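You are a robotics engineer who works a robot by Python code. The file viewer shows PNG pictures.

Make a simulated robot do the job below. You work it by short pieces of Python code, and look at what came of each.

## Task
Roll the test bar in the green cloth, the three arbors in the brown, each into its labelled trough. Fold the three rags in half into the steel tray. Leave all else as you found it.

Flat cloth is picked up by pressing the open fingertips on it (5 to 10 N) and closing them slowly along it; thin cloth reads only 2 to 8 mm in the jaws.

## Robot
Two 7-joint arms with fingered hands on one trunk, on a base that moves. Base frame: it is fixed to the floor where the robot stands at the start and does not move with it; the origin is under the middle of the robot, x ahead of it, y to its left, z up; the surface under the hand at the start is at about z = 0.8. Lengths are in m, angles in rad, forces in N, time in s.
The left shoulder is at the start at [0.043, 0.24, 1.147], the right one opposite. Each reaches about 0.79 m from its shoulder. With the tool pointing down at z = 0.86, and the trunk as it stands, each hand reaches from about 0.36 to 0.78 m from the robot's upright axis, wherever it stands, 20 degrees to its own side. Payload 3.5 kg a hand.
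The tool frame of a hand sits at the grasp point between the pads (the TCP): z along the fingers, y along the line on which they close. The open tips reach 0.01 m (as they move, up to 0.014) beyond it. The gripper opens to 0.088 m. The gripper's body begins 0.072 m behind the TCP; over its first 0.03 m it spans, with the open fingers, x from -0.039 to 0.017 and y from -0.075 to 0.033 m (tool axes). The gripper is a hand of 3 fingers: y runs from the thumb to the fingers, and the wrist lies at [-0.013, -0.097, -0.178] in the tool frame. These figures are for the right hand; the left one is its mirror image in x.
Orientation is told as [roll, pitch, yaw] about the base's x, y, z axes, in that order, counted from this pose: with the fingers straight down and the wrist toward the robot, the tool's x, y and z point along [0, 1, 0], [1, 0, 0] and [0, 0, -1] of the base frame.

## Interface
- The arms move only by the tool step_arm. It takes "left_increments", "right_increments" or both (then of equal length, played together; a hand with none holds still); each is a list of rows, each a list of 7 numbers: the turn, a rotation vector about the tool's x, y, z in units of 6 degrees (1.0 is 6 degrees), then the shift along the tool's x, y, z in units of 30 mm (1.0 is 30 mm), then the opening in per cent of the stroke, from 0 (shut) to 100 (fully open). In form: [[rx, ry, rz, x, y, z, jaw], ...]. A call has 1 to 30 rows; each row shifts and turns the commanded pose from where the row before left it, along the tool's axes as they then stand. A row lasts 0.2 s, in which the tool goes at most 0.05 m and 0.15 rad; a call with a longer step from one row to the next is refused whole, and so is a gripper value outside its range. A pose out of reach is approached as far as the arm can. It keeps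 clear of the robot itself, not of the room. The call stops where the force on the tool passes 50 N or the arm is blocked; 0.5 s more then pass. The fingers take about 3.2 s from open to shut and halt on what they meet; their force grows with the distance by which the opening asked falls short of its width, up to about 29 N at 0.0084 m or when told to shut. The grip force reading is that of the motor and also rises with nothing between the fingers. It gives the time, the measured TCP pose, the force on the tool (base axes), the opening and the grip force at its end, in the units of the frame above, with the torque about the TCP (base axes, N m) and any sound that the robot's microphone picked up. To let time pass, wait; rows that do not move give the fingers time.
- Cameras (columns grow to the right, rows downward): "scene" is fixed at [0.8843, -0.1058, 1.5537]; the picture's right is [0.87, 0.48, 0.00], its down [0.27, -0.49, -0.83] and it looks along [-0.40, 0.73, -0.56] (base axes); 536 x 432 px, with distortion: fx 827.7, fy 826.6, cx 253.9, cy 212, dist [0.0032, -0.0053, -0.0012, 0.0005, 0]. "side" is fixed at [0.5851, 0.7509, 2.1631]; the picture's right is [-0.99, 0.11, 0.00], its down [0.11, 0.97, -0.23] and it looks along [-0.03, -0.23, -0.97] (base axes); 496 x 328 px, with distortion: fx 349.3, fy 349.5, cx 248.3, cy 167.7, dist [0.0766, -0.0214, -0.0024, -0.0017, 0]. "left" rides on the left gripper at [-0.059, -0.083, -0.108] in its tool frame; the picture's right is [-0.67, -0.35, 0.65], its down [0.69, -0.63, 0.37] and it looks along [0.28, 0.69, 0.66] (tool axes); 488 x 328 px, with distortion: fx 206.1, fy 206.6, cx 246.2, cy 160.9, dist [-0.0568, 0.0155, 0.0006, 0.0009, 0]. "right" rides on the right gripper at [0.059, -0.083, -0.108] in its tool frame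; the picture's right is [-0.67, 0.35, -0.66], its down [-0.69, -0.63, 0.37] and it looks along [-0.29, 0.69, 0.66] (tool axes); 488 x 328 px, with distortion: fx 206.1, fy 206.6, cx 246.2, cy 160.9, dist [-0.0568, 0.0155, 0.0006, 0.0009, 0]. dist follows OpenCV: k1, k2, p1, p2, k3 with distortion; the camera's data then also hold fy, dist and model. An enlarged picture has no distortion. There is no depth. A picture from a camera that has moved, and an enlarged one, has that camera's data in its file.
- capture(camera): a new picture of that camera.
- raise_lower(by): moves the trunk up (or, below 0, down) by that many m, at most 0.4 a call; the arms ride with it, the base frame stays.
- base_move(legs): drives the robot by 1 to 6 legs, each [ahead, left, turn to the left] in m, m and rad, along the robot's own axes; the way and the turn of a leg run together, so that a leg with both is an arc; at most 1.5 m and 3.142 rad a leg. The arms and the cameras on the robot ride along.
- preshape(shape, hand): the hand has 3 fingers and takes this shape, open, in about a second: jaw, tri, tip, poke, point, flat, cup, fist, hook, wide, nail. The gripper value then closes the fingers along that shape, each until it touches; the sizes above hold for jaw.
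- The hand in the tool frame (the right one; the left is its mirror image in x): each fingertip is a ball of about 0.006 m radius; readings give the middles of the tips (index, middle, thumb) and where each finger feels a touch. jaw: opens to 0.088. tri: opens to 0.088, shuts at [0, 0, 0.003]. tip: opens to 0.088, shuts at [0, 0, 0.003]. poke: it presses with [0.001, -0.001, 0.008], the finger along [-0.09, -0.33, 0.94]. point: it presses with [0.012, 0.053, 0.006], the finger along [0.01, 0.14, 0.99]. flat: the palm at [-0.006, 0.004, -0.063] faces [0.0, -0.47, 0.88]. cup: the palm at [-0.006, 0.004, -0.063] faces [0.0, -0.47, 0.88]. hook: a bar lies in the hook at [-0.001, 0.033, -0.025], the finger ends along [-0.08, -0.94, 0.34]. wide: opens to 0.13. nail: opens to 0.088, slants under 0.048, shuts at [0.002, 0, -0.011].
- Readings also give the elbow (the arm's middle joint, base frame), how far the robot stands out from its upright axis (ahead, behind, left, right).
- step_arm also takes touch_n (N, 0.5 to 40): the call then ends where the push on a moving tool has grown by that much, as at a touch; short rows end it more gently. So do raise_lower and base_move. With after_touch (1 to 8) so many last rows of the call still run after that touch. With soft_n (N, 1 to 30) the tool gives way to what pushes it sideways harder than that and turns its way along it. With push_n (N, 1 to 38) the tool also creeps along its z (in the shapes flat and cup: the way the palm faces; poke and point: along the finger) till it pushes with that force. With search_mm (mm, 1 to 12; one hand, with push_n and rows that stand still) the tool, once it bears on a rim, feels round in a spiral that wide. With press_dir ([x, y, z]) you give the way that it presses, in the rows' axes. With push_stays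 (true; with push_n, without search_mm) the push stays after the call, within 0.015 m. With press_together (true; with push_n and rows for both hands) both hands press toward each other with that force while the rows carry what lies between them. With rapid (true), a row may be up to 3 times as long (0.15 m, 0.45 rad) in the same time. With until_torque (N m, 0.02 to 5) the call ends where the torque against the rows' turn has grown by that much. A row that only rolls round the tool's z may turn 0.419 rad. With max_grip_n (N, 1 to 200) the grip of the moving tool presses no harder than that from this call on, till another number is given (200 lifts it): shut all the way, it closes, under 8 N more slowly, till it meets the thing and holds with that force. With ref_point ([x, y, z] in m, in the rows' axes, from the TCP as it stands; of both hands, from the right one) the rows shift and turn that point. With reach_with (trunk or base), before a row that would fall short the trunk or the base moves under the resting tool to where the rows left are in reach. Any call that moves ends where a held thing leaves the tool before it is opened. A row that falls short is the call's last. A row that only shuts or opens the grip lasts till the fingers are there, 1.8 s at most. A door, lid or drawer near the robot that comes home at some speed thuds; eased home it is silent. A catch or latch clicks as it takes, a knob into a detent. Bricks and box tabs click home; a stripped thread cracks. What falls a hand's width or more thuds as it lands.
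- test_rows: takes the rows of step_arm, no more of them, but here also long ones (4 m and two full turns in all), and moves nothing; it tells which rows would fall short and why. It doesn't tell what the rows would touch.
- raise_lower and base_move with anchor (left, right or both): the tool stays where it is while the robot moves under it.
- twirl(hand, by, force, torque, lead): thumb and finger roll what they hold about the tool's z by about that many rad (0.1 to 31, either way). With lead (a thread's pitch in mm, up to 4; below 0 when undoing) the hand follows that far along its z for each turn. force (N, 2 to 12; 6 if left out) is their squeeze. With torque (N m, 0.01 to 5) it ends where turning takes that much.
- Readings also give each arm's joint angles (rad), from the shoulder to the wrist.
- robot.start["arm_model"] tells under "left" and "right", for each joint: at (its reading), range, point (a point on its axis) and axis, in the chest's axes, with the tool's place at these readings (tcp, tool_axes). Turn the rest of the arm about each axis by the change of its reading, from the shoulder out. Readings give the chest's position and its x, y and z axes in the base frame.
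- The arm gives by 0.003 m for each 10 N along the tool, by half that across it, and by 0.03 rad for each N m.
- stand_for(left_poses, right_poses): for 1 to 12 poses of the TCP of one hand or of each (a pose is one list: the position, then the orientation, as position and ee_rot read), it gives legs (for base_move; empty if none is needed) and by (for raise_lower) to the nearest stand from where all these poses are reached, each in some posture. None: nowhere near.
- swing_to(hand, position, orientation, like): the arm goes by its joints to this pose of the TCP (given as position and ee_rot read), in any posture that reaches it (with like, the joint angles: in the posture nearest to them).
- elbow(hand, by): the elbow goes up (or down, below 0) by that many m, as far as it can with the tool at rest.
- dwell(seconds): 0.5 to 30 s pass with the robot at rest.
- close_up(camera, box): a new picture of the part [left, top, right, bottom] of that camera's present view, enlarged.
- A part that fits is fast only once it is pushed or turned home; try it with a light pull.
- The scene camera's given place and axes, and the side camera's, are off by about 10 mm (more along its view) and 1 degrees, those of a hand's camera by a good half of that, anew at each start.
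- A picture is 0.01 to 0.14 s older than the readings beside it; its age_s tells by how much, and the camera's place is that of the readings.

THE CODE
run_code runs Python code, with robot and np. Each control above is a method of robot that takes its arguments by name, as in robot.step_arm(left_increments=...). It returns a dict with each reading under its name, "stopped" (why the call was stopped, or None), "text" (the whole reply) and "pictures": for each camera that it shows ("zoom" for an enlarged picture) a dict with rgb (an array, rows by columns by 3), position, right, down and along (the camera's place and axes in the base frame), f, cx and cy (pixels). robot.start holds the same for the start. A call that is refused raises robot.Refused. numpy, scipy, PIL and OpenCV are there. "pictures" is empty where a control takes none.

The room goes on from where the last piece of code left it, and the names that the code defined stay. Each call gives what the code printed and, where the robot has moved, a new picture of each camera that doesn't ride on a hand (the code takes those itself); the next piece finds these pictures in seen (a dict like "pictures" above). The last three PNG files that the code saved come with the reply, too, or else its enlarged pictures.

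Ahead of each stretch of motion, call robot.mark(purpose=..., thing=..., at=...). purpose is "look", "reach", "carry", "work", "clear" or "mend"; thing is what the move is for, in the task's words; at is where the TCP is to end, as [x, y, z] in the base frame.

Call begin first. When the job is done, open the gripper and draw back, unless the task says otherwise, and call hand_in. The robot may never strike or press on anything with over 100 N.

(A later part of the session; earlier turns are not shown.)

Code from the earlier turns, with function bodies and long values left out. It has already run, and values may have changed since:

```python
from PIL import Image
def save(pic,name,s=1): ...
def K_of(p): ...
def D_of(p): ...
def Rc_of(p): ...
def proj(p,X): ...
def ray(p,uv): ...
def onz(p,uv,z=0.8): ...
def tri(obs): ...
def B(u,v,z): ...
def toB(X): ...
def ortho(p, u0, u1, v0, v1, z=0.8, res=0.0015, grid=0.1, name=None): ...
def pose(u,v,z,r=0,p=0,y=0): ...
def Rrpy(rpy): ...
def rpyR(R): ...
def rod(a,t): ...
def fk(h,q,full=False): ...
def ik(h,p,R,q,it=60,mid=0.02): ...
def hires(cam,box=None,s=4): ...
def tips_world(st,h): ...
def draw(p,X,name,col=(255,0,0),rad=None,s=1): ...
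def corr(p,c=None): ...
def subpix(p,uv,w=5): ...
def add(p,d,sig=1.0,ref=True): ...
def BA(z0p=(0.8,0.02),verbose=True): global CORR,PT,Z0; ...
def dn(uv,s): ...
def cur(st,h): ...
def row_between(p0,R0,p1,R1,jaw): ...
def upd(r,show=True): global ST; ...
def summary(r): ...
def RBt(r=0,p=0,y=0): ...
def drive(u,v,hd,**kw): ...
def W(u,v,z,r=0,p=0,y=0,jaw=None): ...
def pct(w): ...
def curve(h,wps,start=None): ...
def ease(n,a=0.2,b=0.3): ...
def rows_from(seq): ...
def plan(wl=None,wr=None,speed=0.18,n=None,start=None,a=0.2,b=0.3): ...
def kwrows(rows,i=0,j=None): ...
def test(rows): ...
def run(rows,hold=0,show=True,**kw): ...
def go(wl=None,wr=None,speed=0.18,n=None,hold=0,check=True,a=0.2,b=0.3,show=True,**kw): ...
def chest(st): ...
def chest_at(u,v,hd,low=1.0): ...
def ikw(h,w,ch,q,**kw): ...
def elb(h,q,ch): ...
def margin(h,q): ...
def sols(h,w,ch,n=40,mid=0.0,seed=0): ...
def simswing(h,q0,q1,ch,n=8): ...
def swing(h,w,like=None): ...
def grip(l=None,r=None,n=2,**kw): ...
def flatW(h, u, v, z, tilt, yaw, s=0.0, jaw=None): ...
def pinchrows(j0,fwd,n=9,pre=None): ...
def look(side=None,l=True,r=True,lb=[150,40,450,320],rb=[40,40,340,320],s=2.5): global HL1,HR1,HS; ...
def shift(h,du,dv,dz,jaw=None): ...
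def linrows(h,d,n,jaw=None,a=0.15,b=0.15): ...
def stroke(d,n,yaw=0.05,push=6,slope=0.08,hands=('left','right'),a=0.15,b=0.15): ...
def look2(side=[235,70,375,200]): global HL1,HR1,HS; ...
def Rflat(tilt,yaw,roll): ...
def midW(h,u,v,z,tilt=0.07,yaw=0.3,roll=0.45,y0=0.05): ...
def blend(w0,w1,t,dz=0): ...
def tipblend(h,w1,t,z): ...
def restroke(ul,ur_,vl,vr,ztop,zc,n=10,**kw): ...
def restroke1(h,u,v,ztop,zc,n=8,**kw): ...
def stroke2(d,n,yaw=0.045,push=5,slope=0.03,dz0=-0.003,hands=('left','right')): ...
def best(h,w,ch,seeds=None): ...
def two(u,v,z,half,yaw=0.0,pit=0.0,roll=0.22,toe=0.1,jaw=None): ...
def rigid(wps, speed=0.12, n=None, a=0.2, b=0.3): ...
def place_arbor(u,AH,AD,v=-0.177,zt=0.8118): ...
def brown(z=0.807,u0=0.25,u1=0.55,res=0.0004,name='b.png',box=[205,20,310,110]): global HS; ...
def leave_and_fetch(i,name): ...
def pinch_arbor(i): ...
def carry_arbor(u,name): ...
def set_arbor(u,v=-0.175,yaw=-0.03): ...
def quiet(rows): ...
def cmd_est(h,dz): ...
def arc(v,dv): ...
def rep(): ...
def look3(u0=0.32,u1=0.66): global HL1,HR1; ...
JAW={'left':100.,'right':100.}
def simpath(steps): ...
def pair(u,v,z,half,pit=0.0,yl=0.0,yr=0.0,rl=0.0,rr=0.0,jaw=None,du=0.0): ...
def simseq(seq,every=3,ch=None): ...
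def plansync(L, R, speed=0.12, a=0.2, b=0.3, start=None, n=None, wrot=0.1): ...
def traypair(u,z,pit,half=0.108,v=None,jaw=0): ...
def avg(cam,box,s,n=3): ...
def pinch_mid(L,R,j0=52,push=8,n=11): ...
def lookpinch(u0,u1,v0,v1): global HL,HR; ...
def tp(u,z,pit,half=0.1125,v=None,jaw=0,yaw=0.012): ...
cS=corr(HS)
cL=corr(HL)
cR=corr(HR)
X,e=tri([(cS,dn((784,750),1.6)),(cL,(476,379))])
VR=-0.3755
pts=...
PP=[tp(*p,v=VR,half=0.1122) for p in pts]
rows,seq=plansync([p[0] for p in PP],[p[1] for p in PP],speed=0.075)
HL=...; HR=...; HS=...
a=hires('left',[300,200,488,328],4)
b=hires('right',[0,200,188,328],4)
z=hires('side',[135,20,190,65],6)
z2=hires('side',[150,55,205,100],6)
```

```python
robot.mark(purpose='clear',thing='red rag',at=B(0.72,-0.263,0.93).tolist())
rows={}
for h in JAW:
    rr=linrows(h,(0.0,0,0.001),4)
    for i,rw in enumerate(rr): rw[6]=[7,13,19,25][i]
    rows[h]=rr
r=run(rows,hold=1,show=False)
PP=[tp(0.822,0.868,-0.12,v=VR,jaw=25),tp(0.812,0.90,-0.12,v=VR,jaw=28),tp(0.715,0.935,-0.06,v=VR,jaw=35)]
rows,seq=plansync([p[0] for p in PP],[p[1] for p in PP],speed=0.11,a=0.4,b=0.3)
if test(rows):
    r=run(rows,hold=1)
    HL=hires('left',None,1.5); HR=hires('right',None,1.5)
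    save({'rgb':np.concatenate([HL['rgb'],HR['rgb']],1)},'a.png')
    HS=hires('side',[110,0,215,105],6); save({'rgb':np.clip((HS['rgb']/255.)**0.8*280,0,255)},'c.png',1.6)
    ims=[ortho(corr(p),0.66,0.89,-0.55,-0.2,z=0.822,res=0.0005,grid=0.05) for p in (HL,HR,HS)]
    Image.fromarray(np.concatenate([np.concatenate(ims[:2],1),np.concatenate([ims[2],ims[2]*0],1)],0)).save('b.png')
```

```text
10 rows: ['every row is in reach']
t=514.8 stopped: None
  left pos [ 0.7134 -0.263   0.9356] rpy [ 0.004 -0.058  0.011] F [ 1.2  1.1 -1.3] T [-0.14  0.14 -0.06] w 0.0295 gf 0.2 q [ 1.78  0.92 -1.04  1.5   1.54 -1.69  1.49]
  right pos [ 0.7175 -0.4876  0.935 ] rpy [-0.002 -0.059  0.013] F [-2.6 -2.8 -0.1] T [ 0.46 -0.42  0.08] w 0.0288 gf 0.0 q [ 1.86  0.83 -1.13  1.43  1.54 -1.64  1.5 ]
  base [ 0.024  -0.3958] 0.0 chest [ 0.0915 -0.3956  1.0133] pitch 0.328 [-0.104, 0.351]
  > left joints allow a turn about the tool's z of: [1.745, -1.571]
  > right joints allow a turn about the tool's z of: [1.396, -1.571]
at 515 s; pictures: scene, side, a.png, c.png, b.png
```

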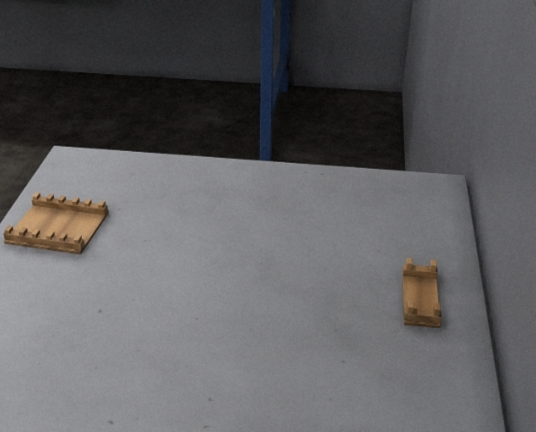

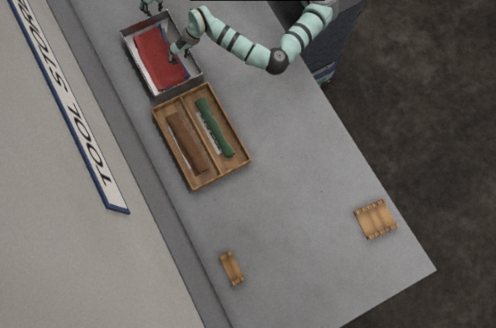

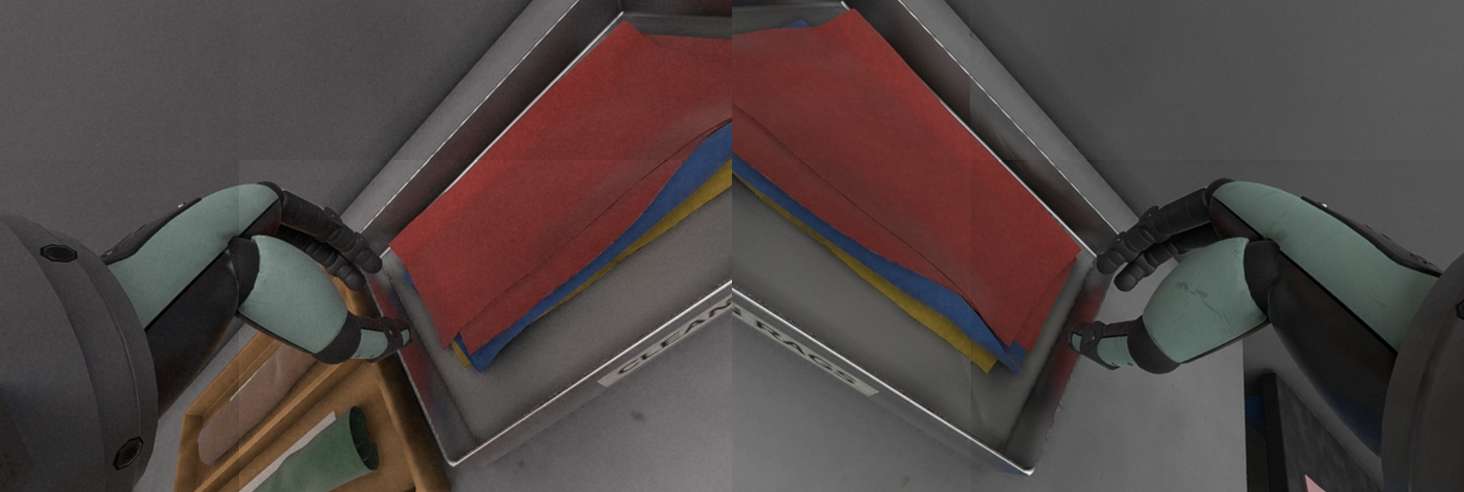

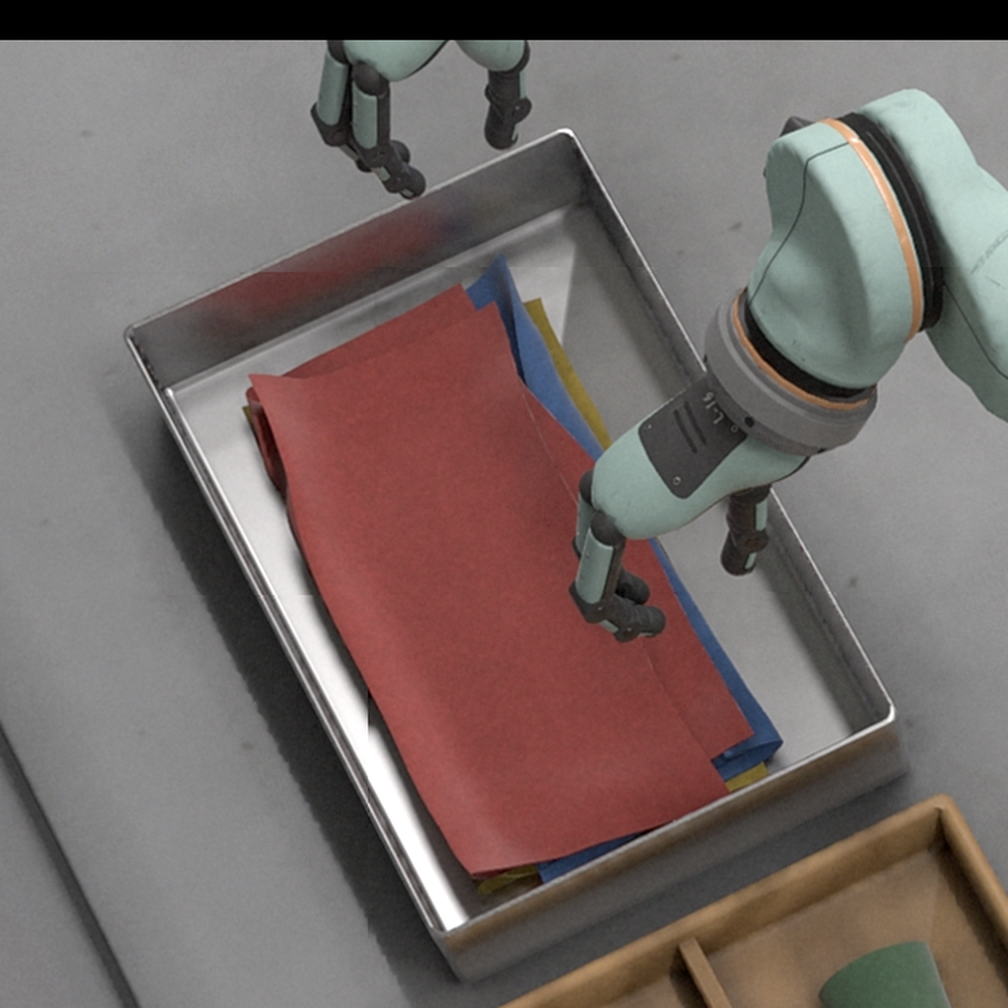

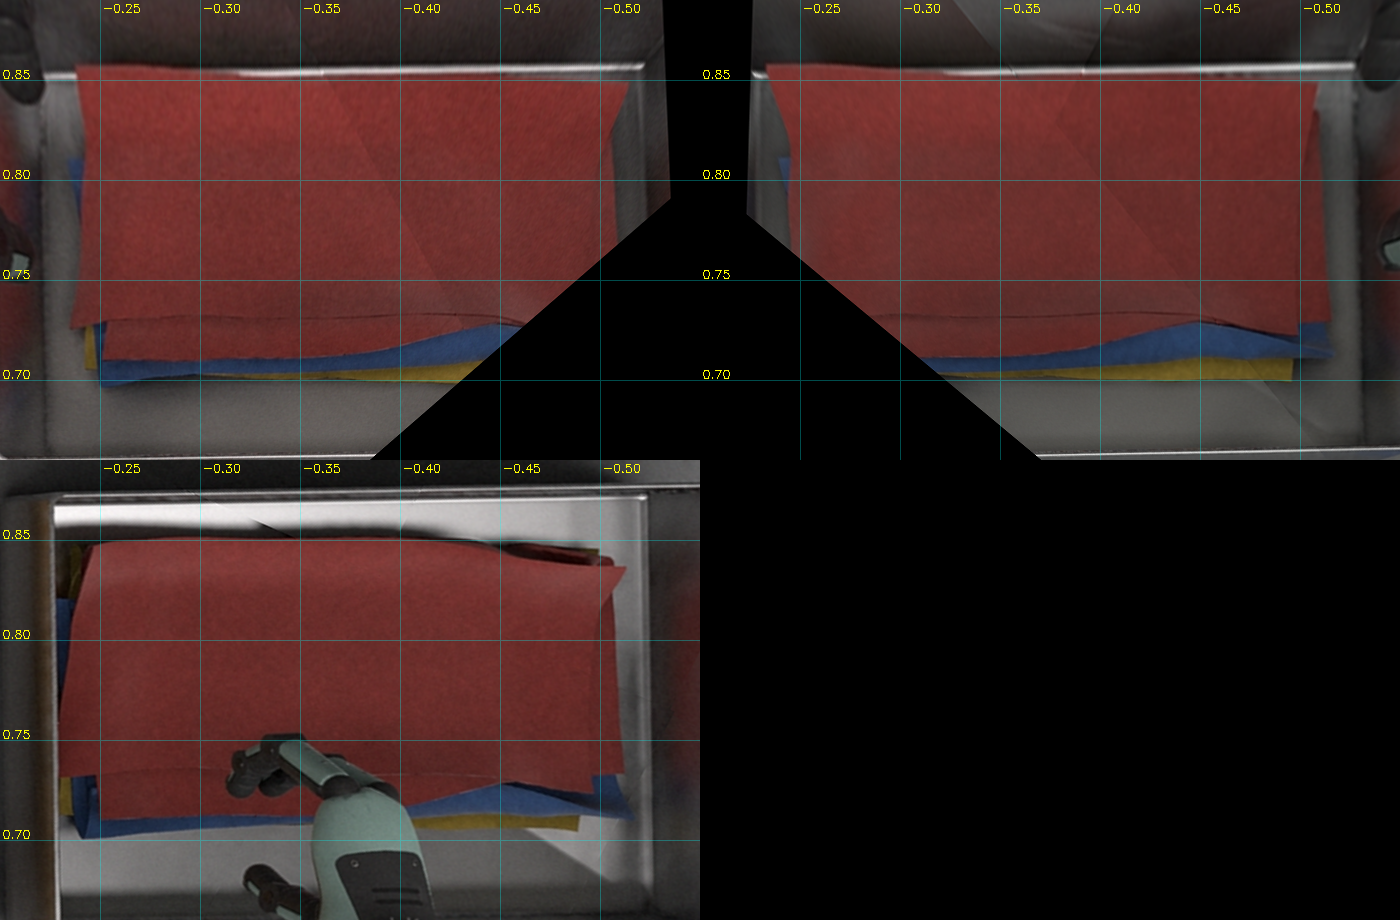

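```python
import inspect
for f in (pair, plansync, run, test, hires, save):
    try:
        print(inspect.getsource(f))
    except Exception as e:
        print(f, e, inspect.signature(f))
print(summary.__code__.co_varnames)
from PIL import Image
for c in ('side','scene','left','right'):
    r = robot.capture(camera=c)
    p = r['pictures'][c]
    print(c, p['rgb'].shape)
    globals()['pic_'+c]=p
import cv2
Image.fromarray(cv2.resize(pic_side['rgb'],None,fx=2,fy=2,interpolation=cv2.INTER_CUBIC)).save('/tmp/a.png')
Image.fromarray(cv2.resize(np.hstack([pic_left['rgb'],pic_right['rgb']]),None,fx=1.6,fy=1.6,interpolation=cv2.INTER_CUBIC)).save('/tmp/b.png')
Image.fromarray(cv2.resize(pic_scene['rgb'],None,fx=2,fy=2,interpolation=cv2.INTER_CUBIC)).save('/tmp/c.png')
```

```text
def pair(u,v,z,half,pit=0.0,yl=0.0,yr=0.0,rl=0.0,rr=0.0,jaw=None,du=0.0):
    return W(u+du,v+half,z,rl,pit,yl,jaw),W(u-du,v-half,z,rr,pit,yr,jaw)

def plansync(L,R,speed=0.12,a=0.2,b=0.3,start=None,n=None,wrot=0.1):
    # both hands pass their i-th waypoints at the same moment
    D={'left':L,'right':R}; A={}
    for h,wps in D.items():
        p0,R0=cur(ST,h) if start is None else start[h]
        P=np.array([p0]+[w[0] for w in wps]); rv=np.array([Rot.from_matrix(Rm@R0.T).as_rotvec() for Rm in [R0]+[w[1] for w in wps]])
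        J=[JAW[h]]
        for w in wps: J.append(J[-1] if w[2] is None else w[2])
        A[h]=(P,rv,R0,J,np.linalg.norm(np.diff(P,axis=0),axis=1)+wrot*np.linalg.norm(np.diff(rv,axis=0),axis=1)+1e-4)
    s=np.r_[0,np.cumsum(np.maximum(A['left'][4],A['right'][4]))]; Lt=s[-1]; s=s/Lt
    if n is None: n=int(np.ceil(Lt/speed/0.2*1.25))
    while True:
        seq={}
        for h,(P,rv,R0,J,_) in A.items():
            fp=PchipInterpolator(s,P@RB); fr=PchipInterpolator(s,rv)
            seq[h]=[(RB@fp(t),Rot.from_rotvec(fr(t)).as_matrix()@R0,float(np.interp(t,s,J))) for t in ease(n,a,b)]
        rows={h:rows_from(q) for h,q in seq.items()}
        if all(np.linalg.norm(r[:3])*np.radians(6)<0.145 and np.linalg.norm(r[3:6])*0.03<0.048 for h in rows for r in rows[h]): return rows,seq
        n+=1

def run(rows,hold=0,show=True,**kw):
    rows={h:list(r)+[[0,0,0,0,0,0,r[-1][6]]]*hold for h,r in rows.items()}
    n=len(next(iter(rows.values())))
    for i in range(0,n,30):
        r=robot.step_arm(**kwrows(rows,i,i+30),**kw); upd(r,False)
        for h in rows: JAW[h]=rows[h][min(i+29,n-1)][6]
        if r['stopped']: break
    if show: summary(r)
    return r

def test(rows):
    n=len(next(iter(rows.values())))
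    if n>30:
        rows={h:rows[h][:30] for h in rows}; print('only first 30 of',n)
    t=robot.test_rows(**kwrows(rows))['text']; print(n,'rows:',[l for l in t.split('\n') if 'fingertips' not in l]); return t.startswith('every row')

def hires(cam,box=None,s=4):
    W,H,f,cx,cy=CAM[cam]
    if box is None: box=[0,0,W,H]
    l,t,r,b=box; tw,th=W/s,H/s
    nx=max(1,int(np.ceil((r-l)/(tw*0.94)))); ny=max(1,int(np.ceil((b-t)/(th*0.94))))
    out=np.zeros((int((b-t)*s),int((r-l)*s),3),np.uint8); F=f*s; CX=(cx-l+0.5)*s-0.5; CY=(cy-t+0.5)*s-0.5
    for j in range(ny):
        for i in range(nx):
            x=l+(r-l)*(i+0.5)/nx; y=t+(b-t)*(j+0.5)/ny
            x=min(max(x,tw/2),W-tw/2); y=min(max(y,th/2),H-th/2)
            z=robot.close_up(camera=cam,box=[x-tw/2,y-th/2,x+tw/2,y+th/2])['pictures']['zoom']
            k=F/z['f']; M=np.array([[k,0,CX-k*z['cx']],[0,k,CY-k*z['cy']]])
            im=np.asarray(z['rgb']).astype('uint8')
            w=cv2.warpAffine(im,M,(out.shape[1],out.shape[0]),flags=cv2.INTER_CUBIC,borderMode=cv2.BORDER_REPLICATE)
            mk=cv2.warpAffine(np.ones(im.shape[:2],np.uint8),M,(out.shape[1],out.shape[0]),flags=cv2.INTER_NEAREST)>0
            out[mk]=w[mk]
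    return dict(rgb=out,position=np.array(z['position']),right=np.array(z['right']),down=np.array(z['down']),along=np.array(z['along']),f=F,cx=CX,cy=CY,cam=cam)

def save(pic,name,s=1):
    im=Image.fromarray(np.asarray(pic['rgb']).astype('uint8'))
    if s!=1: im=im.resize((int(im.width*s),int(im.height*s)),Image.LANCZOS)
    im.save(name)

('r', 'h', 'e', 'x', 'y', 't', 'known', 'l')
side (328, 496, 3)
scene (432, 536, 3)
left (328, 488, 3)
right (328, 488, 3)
at 515 s; pictures: a.png, b.png, c.png
```

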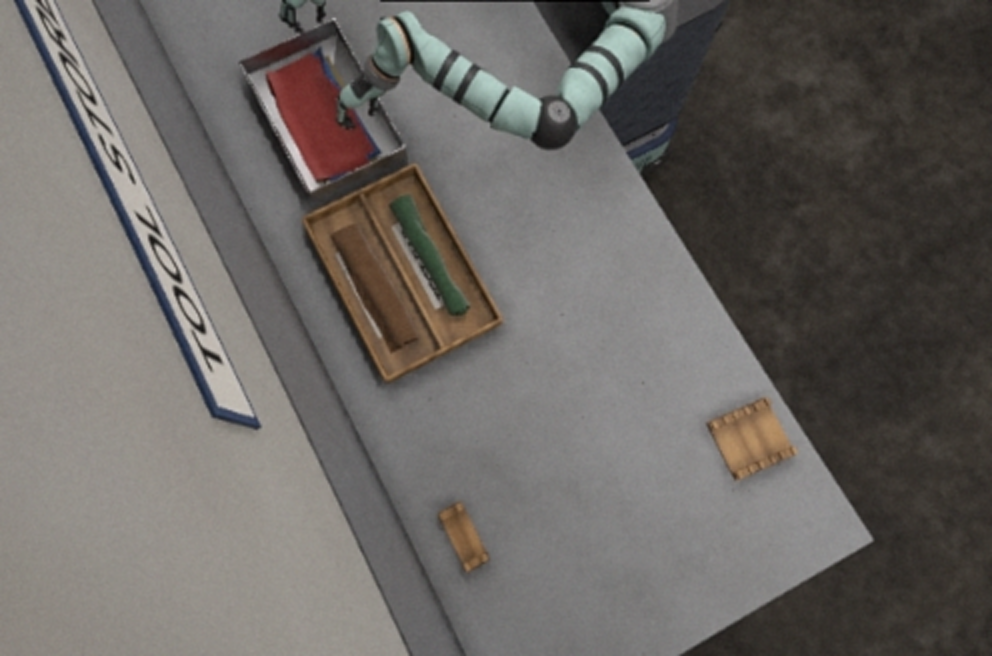

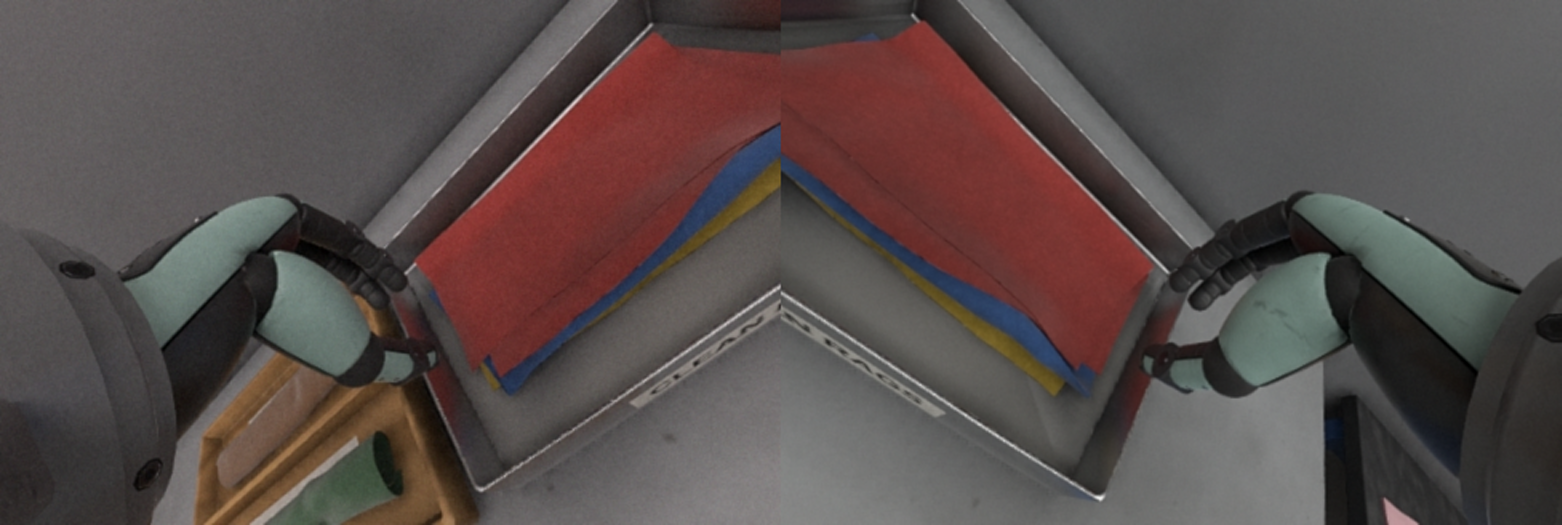

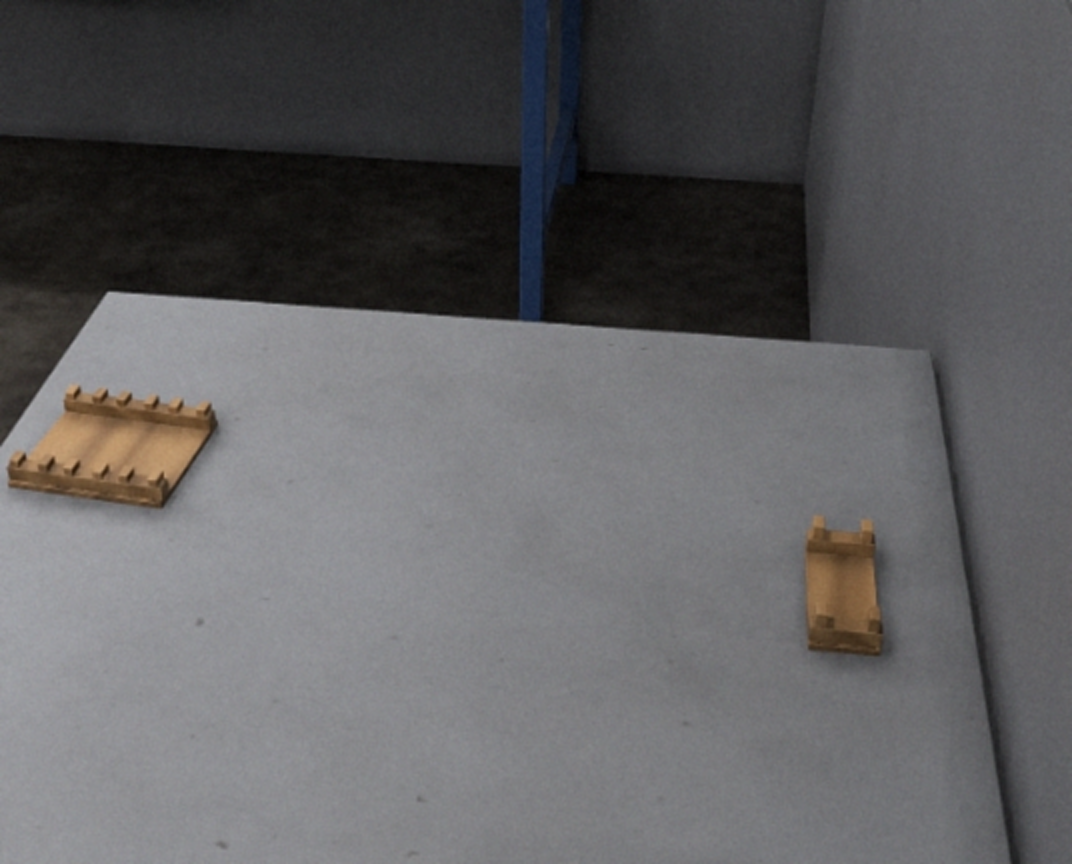

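```python
wl,wr=pair(0.58,-0.39,1.0,0.17,-0.1,jaw=100)
rows,seq=plansync([wl],[wr],speed=0.10)
if test(rows):
    robot.mark(purpose='clear',thing='the rags in the steel tray',at=[float(x) for x in wr[0]])
    r=run(rows,hold=2)
    a=hires('side',[110,0,215,105],6); b=hires('side',[140,70,260,200],6)
    save(a,'/tmp/a.png',1.4); save(b,'/tmp/b.png',1.2)
    pl=robot.capture(camera='left')['pictures']['left']; pr=robot.capture(camera='right')['pictures']['right']
    Image.fromarray(cv2.resize(np.hstack([pl['rgb'],pr['rgb']]),None,fx=1.6,fy=1.6,interpolation=cv2.INTER_CUBIC)).save('/tmp/c.png')
```

```text
11 rows: ['every row is in reach']
t=517.8 stopped: None
  left pos [ 0.5796 -0.2194  0.9988] rpy [-0.003 -0.101 -0.003] F [-0.4 -0.1 -2.7] T [-0.06 -0.26  0.  ] w 0.0844 gf 0.1 q [ 1.86  1.32 -0.98  2.08  1.84 -1.86  1.78]
  right pos [ 0.5793 -0.5596  1.0004] rpy [ 0.002 -0.101 -0.001] F [-0.5 -1.9 -1. ] T [ 0.41 -0.16 -0.05] w 0.0819 gf 0.0 q [ 1.94  1.29 -1.08  2.07  1.84 -1.83  1.82]
  base [ 0.0241 -0.3957] 0.0 chest [ 0.0905 -0.3956  1.0134] pitch 0.327 [-0.104, 0.351]
  > left joints allow a turn about the tool's z of: [1.92, -1.571]
  > right joints allow a turn about the tool's z of: [1.571, -1.92]
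at 521 s; pictures: scene, side, a.png, b.png, c.png
```

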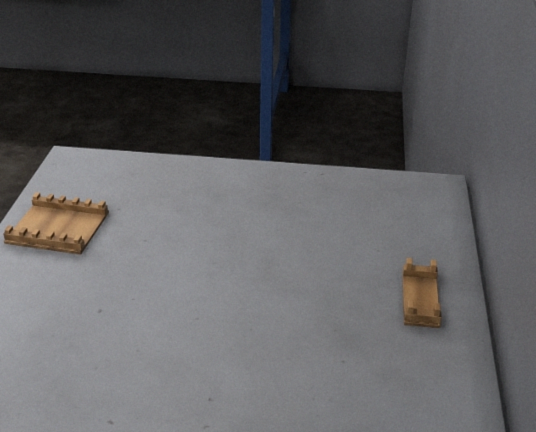

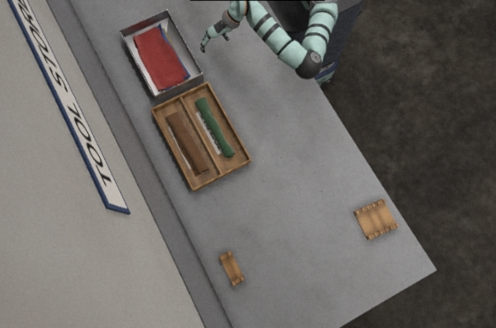

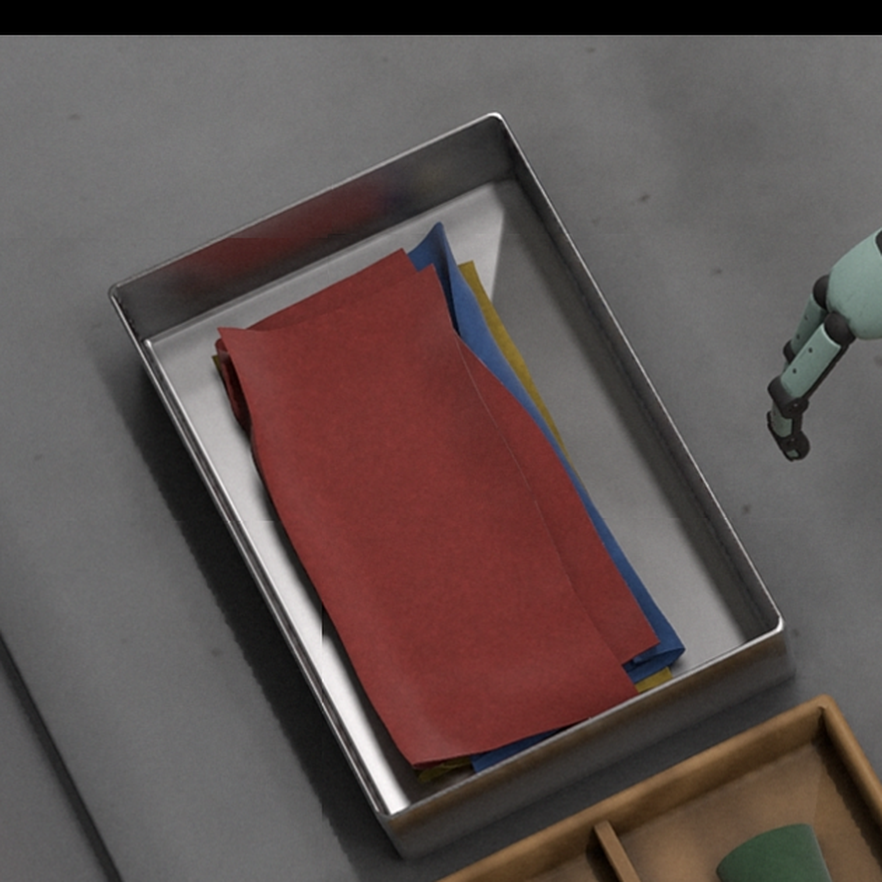

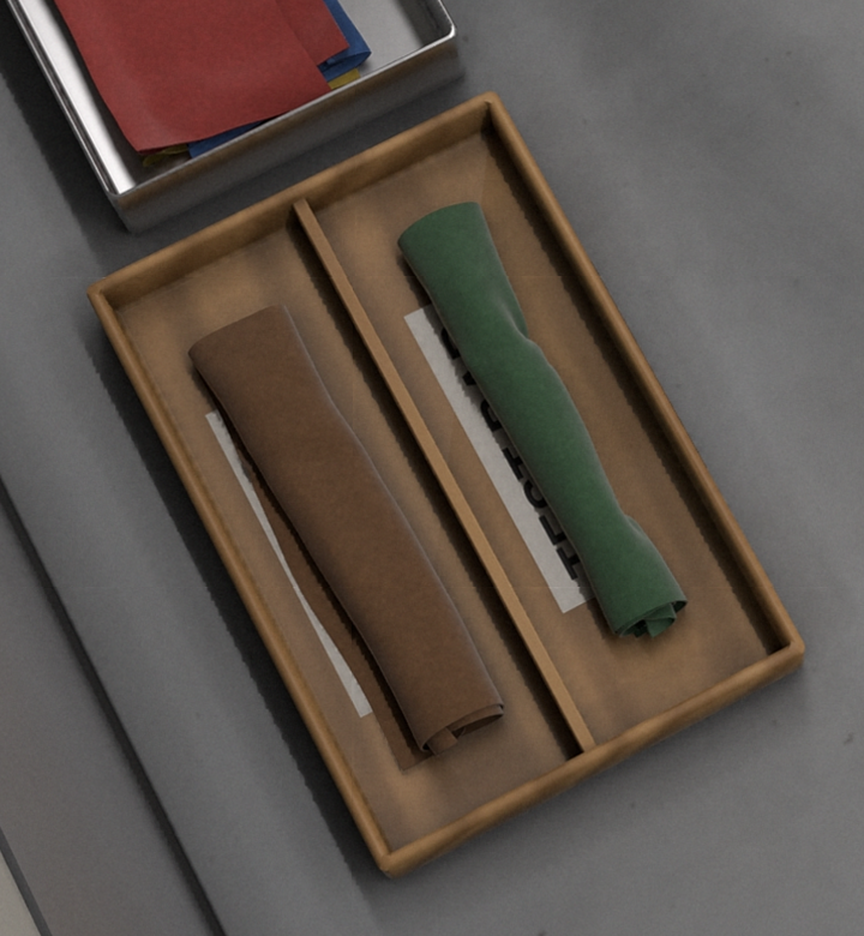

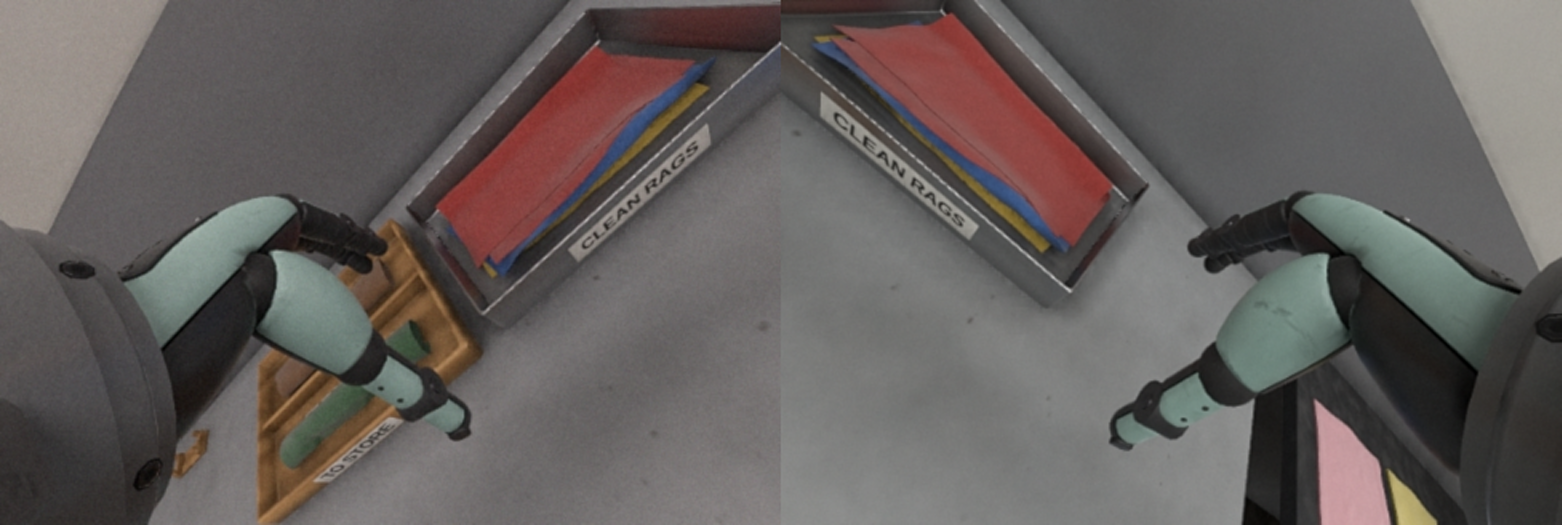

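Request:
hand_in()

```text
Handed in.
```

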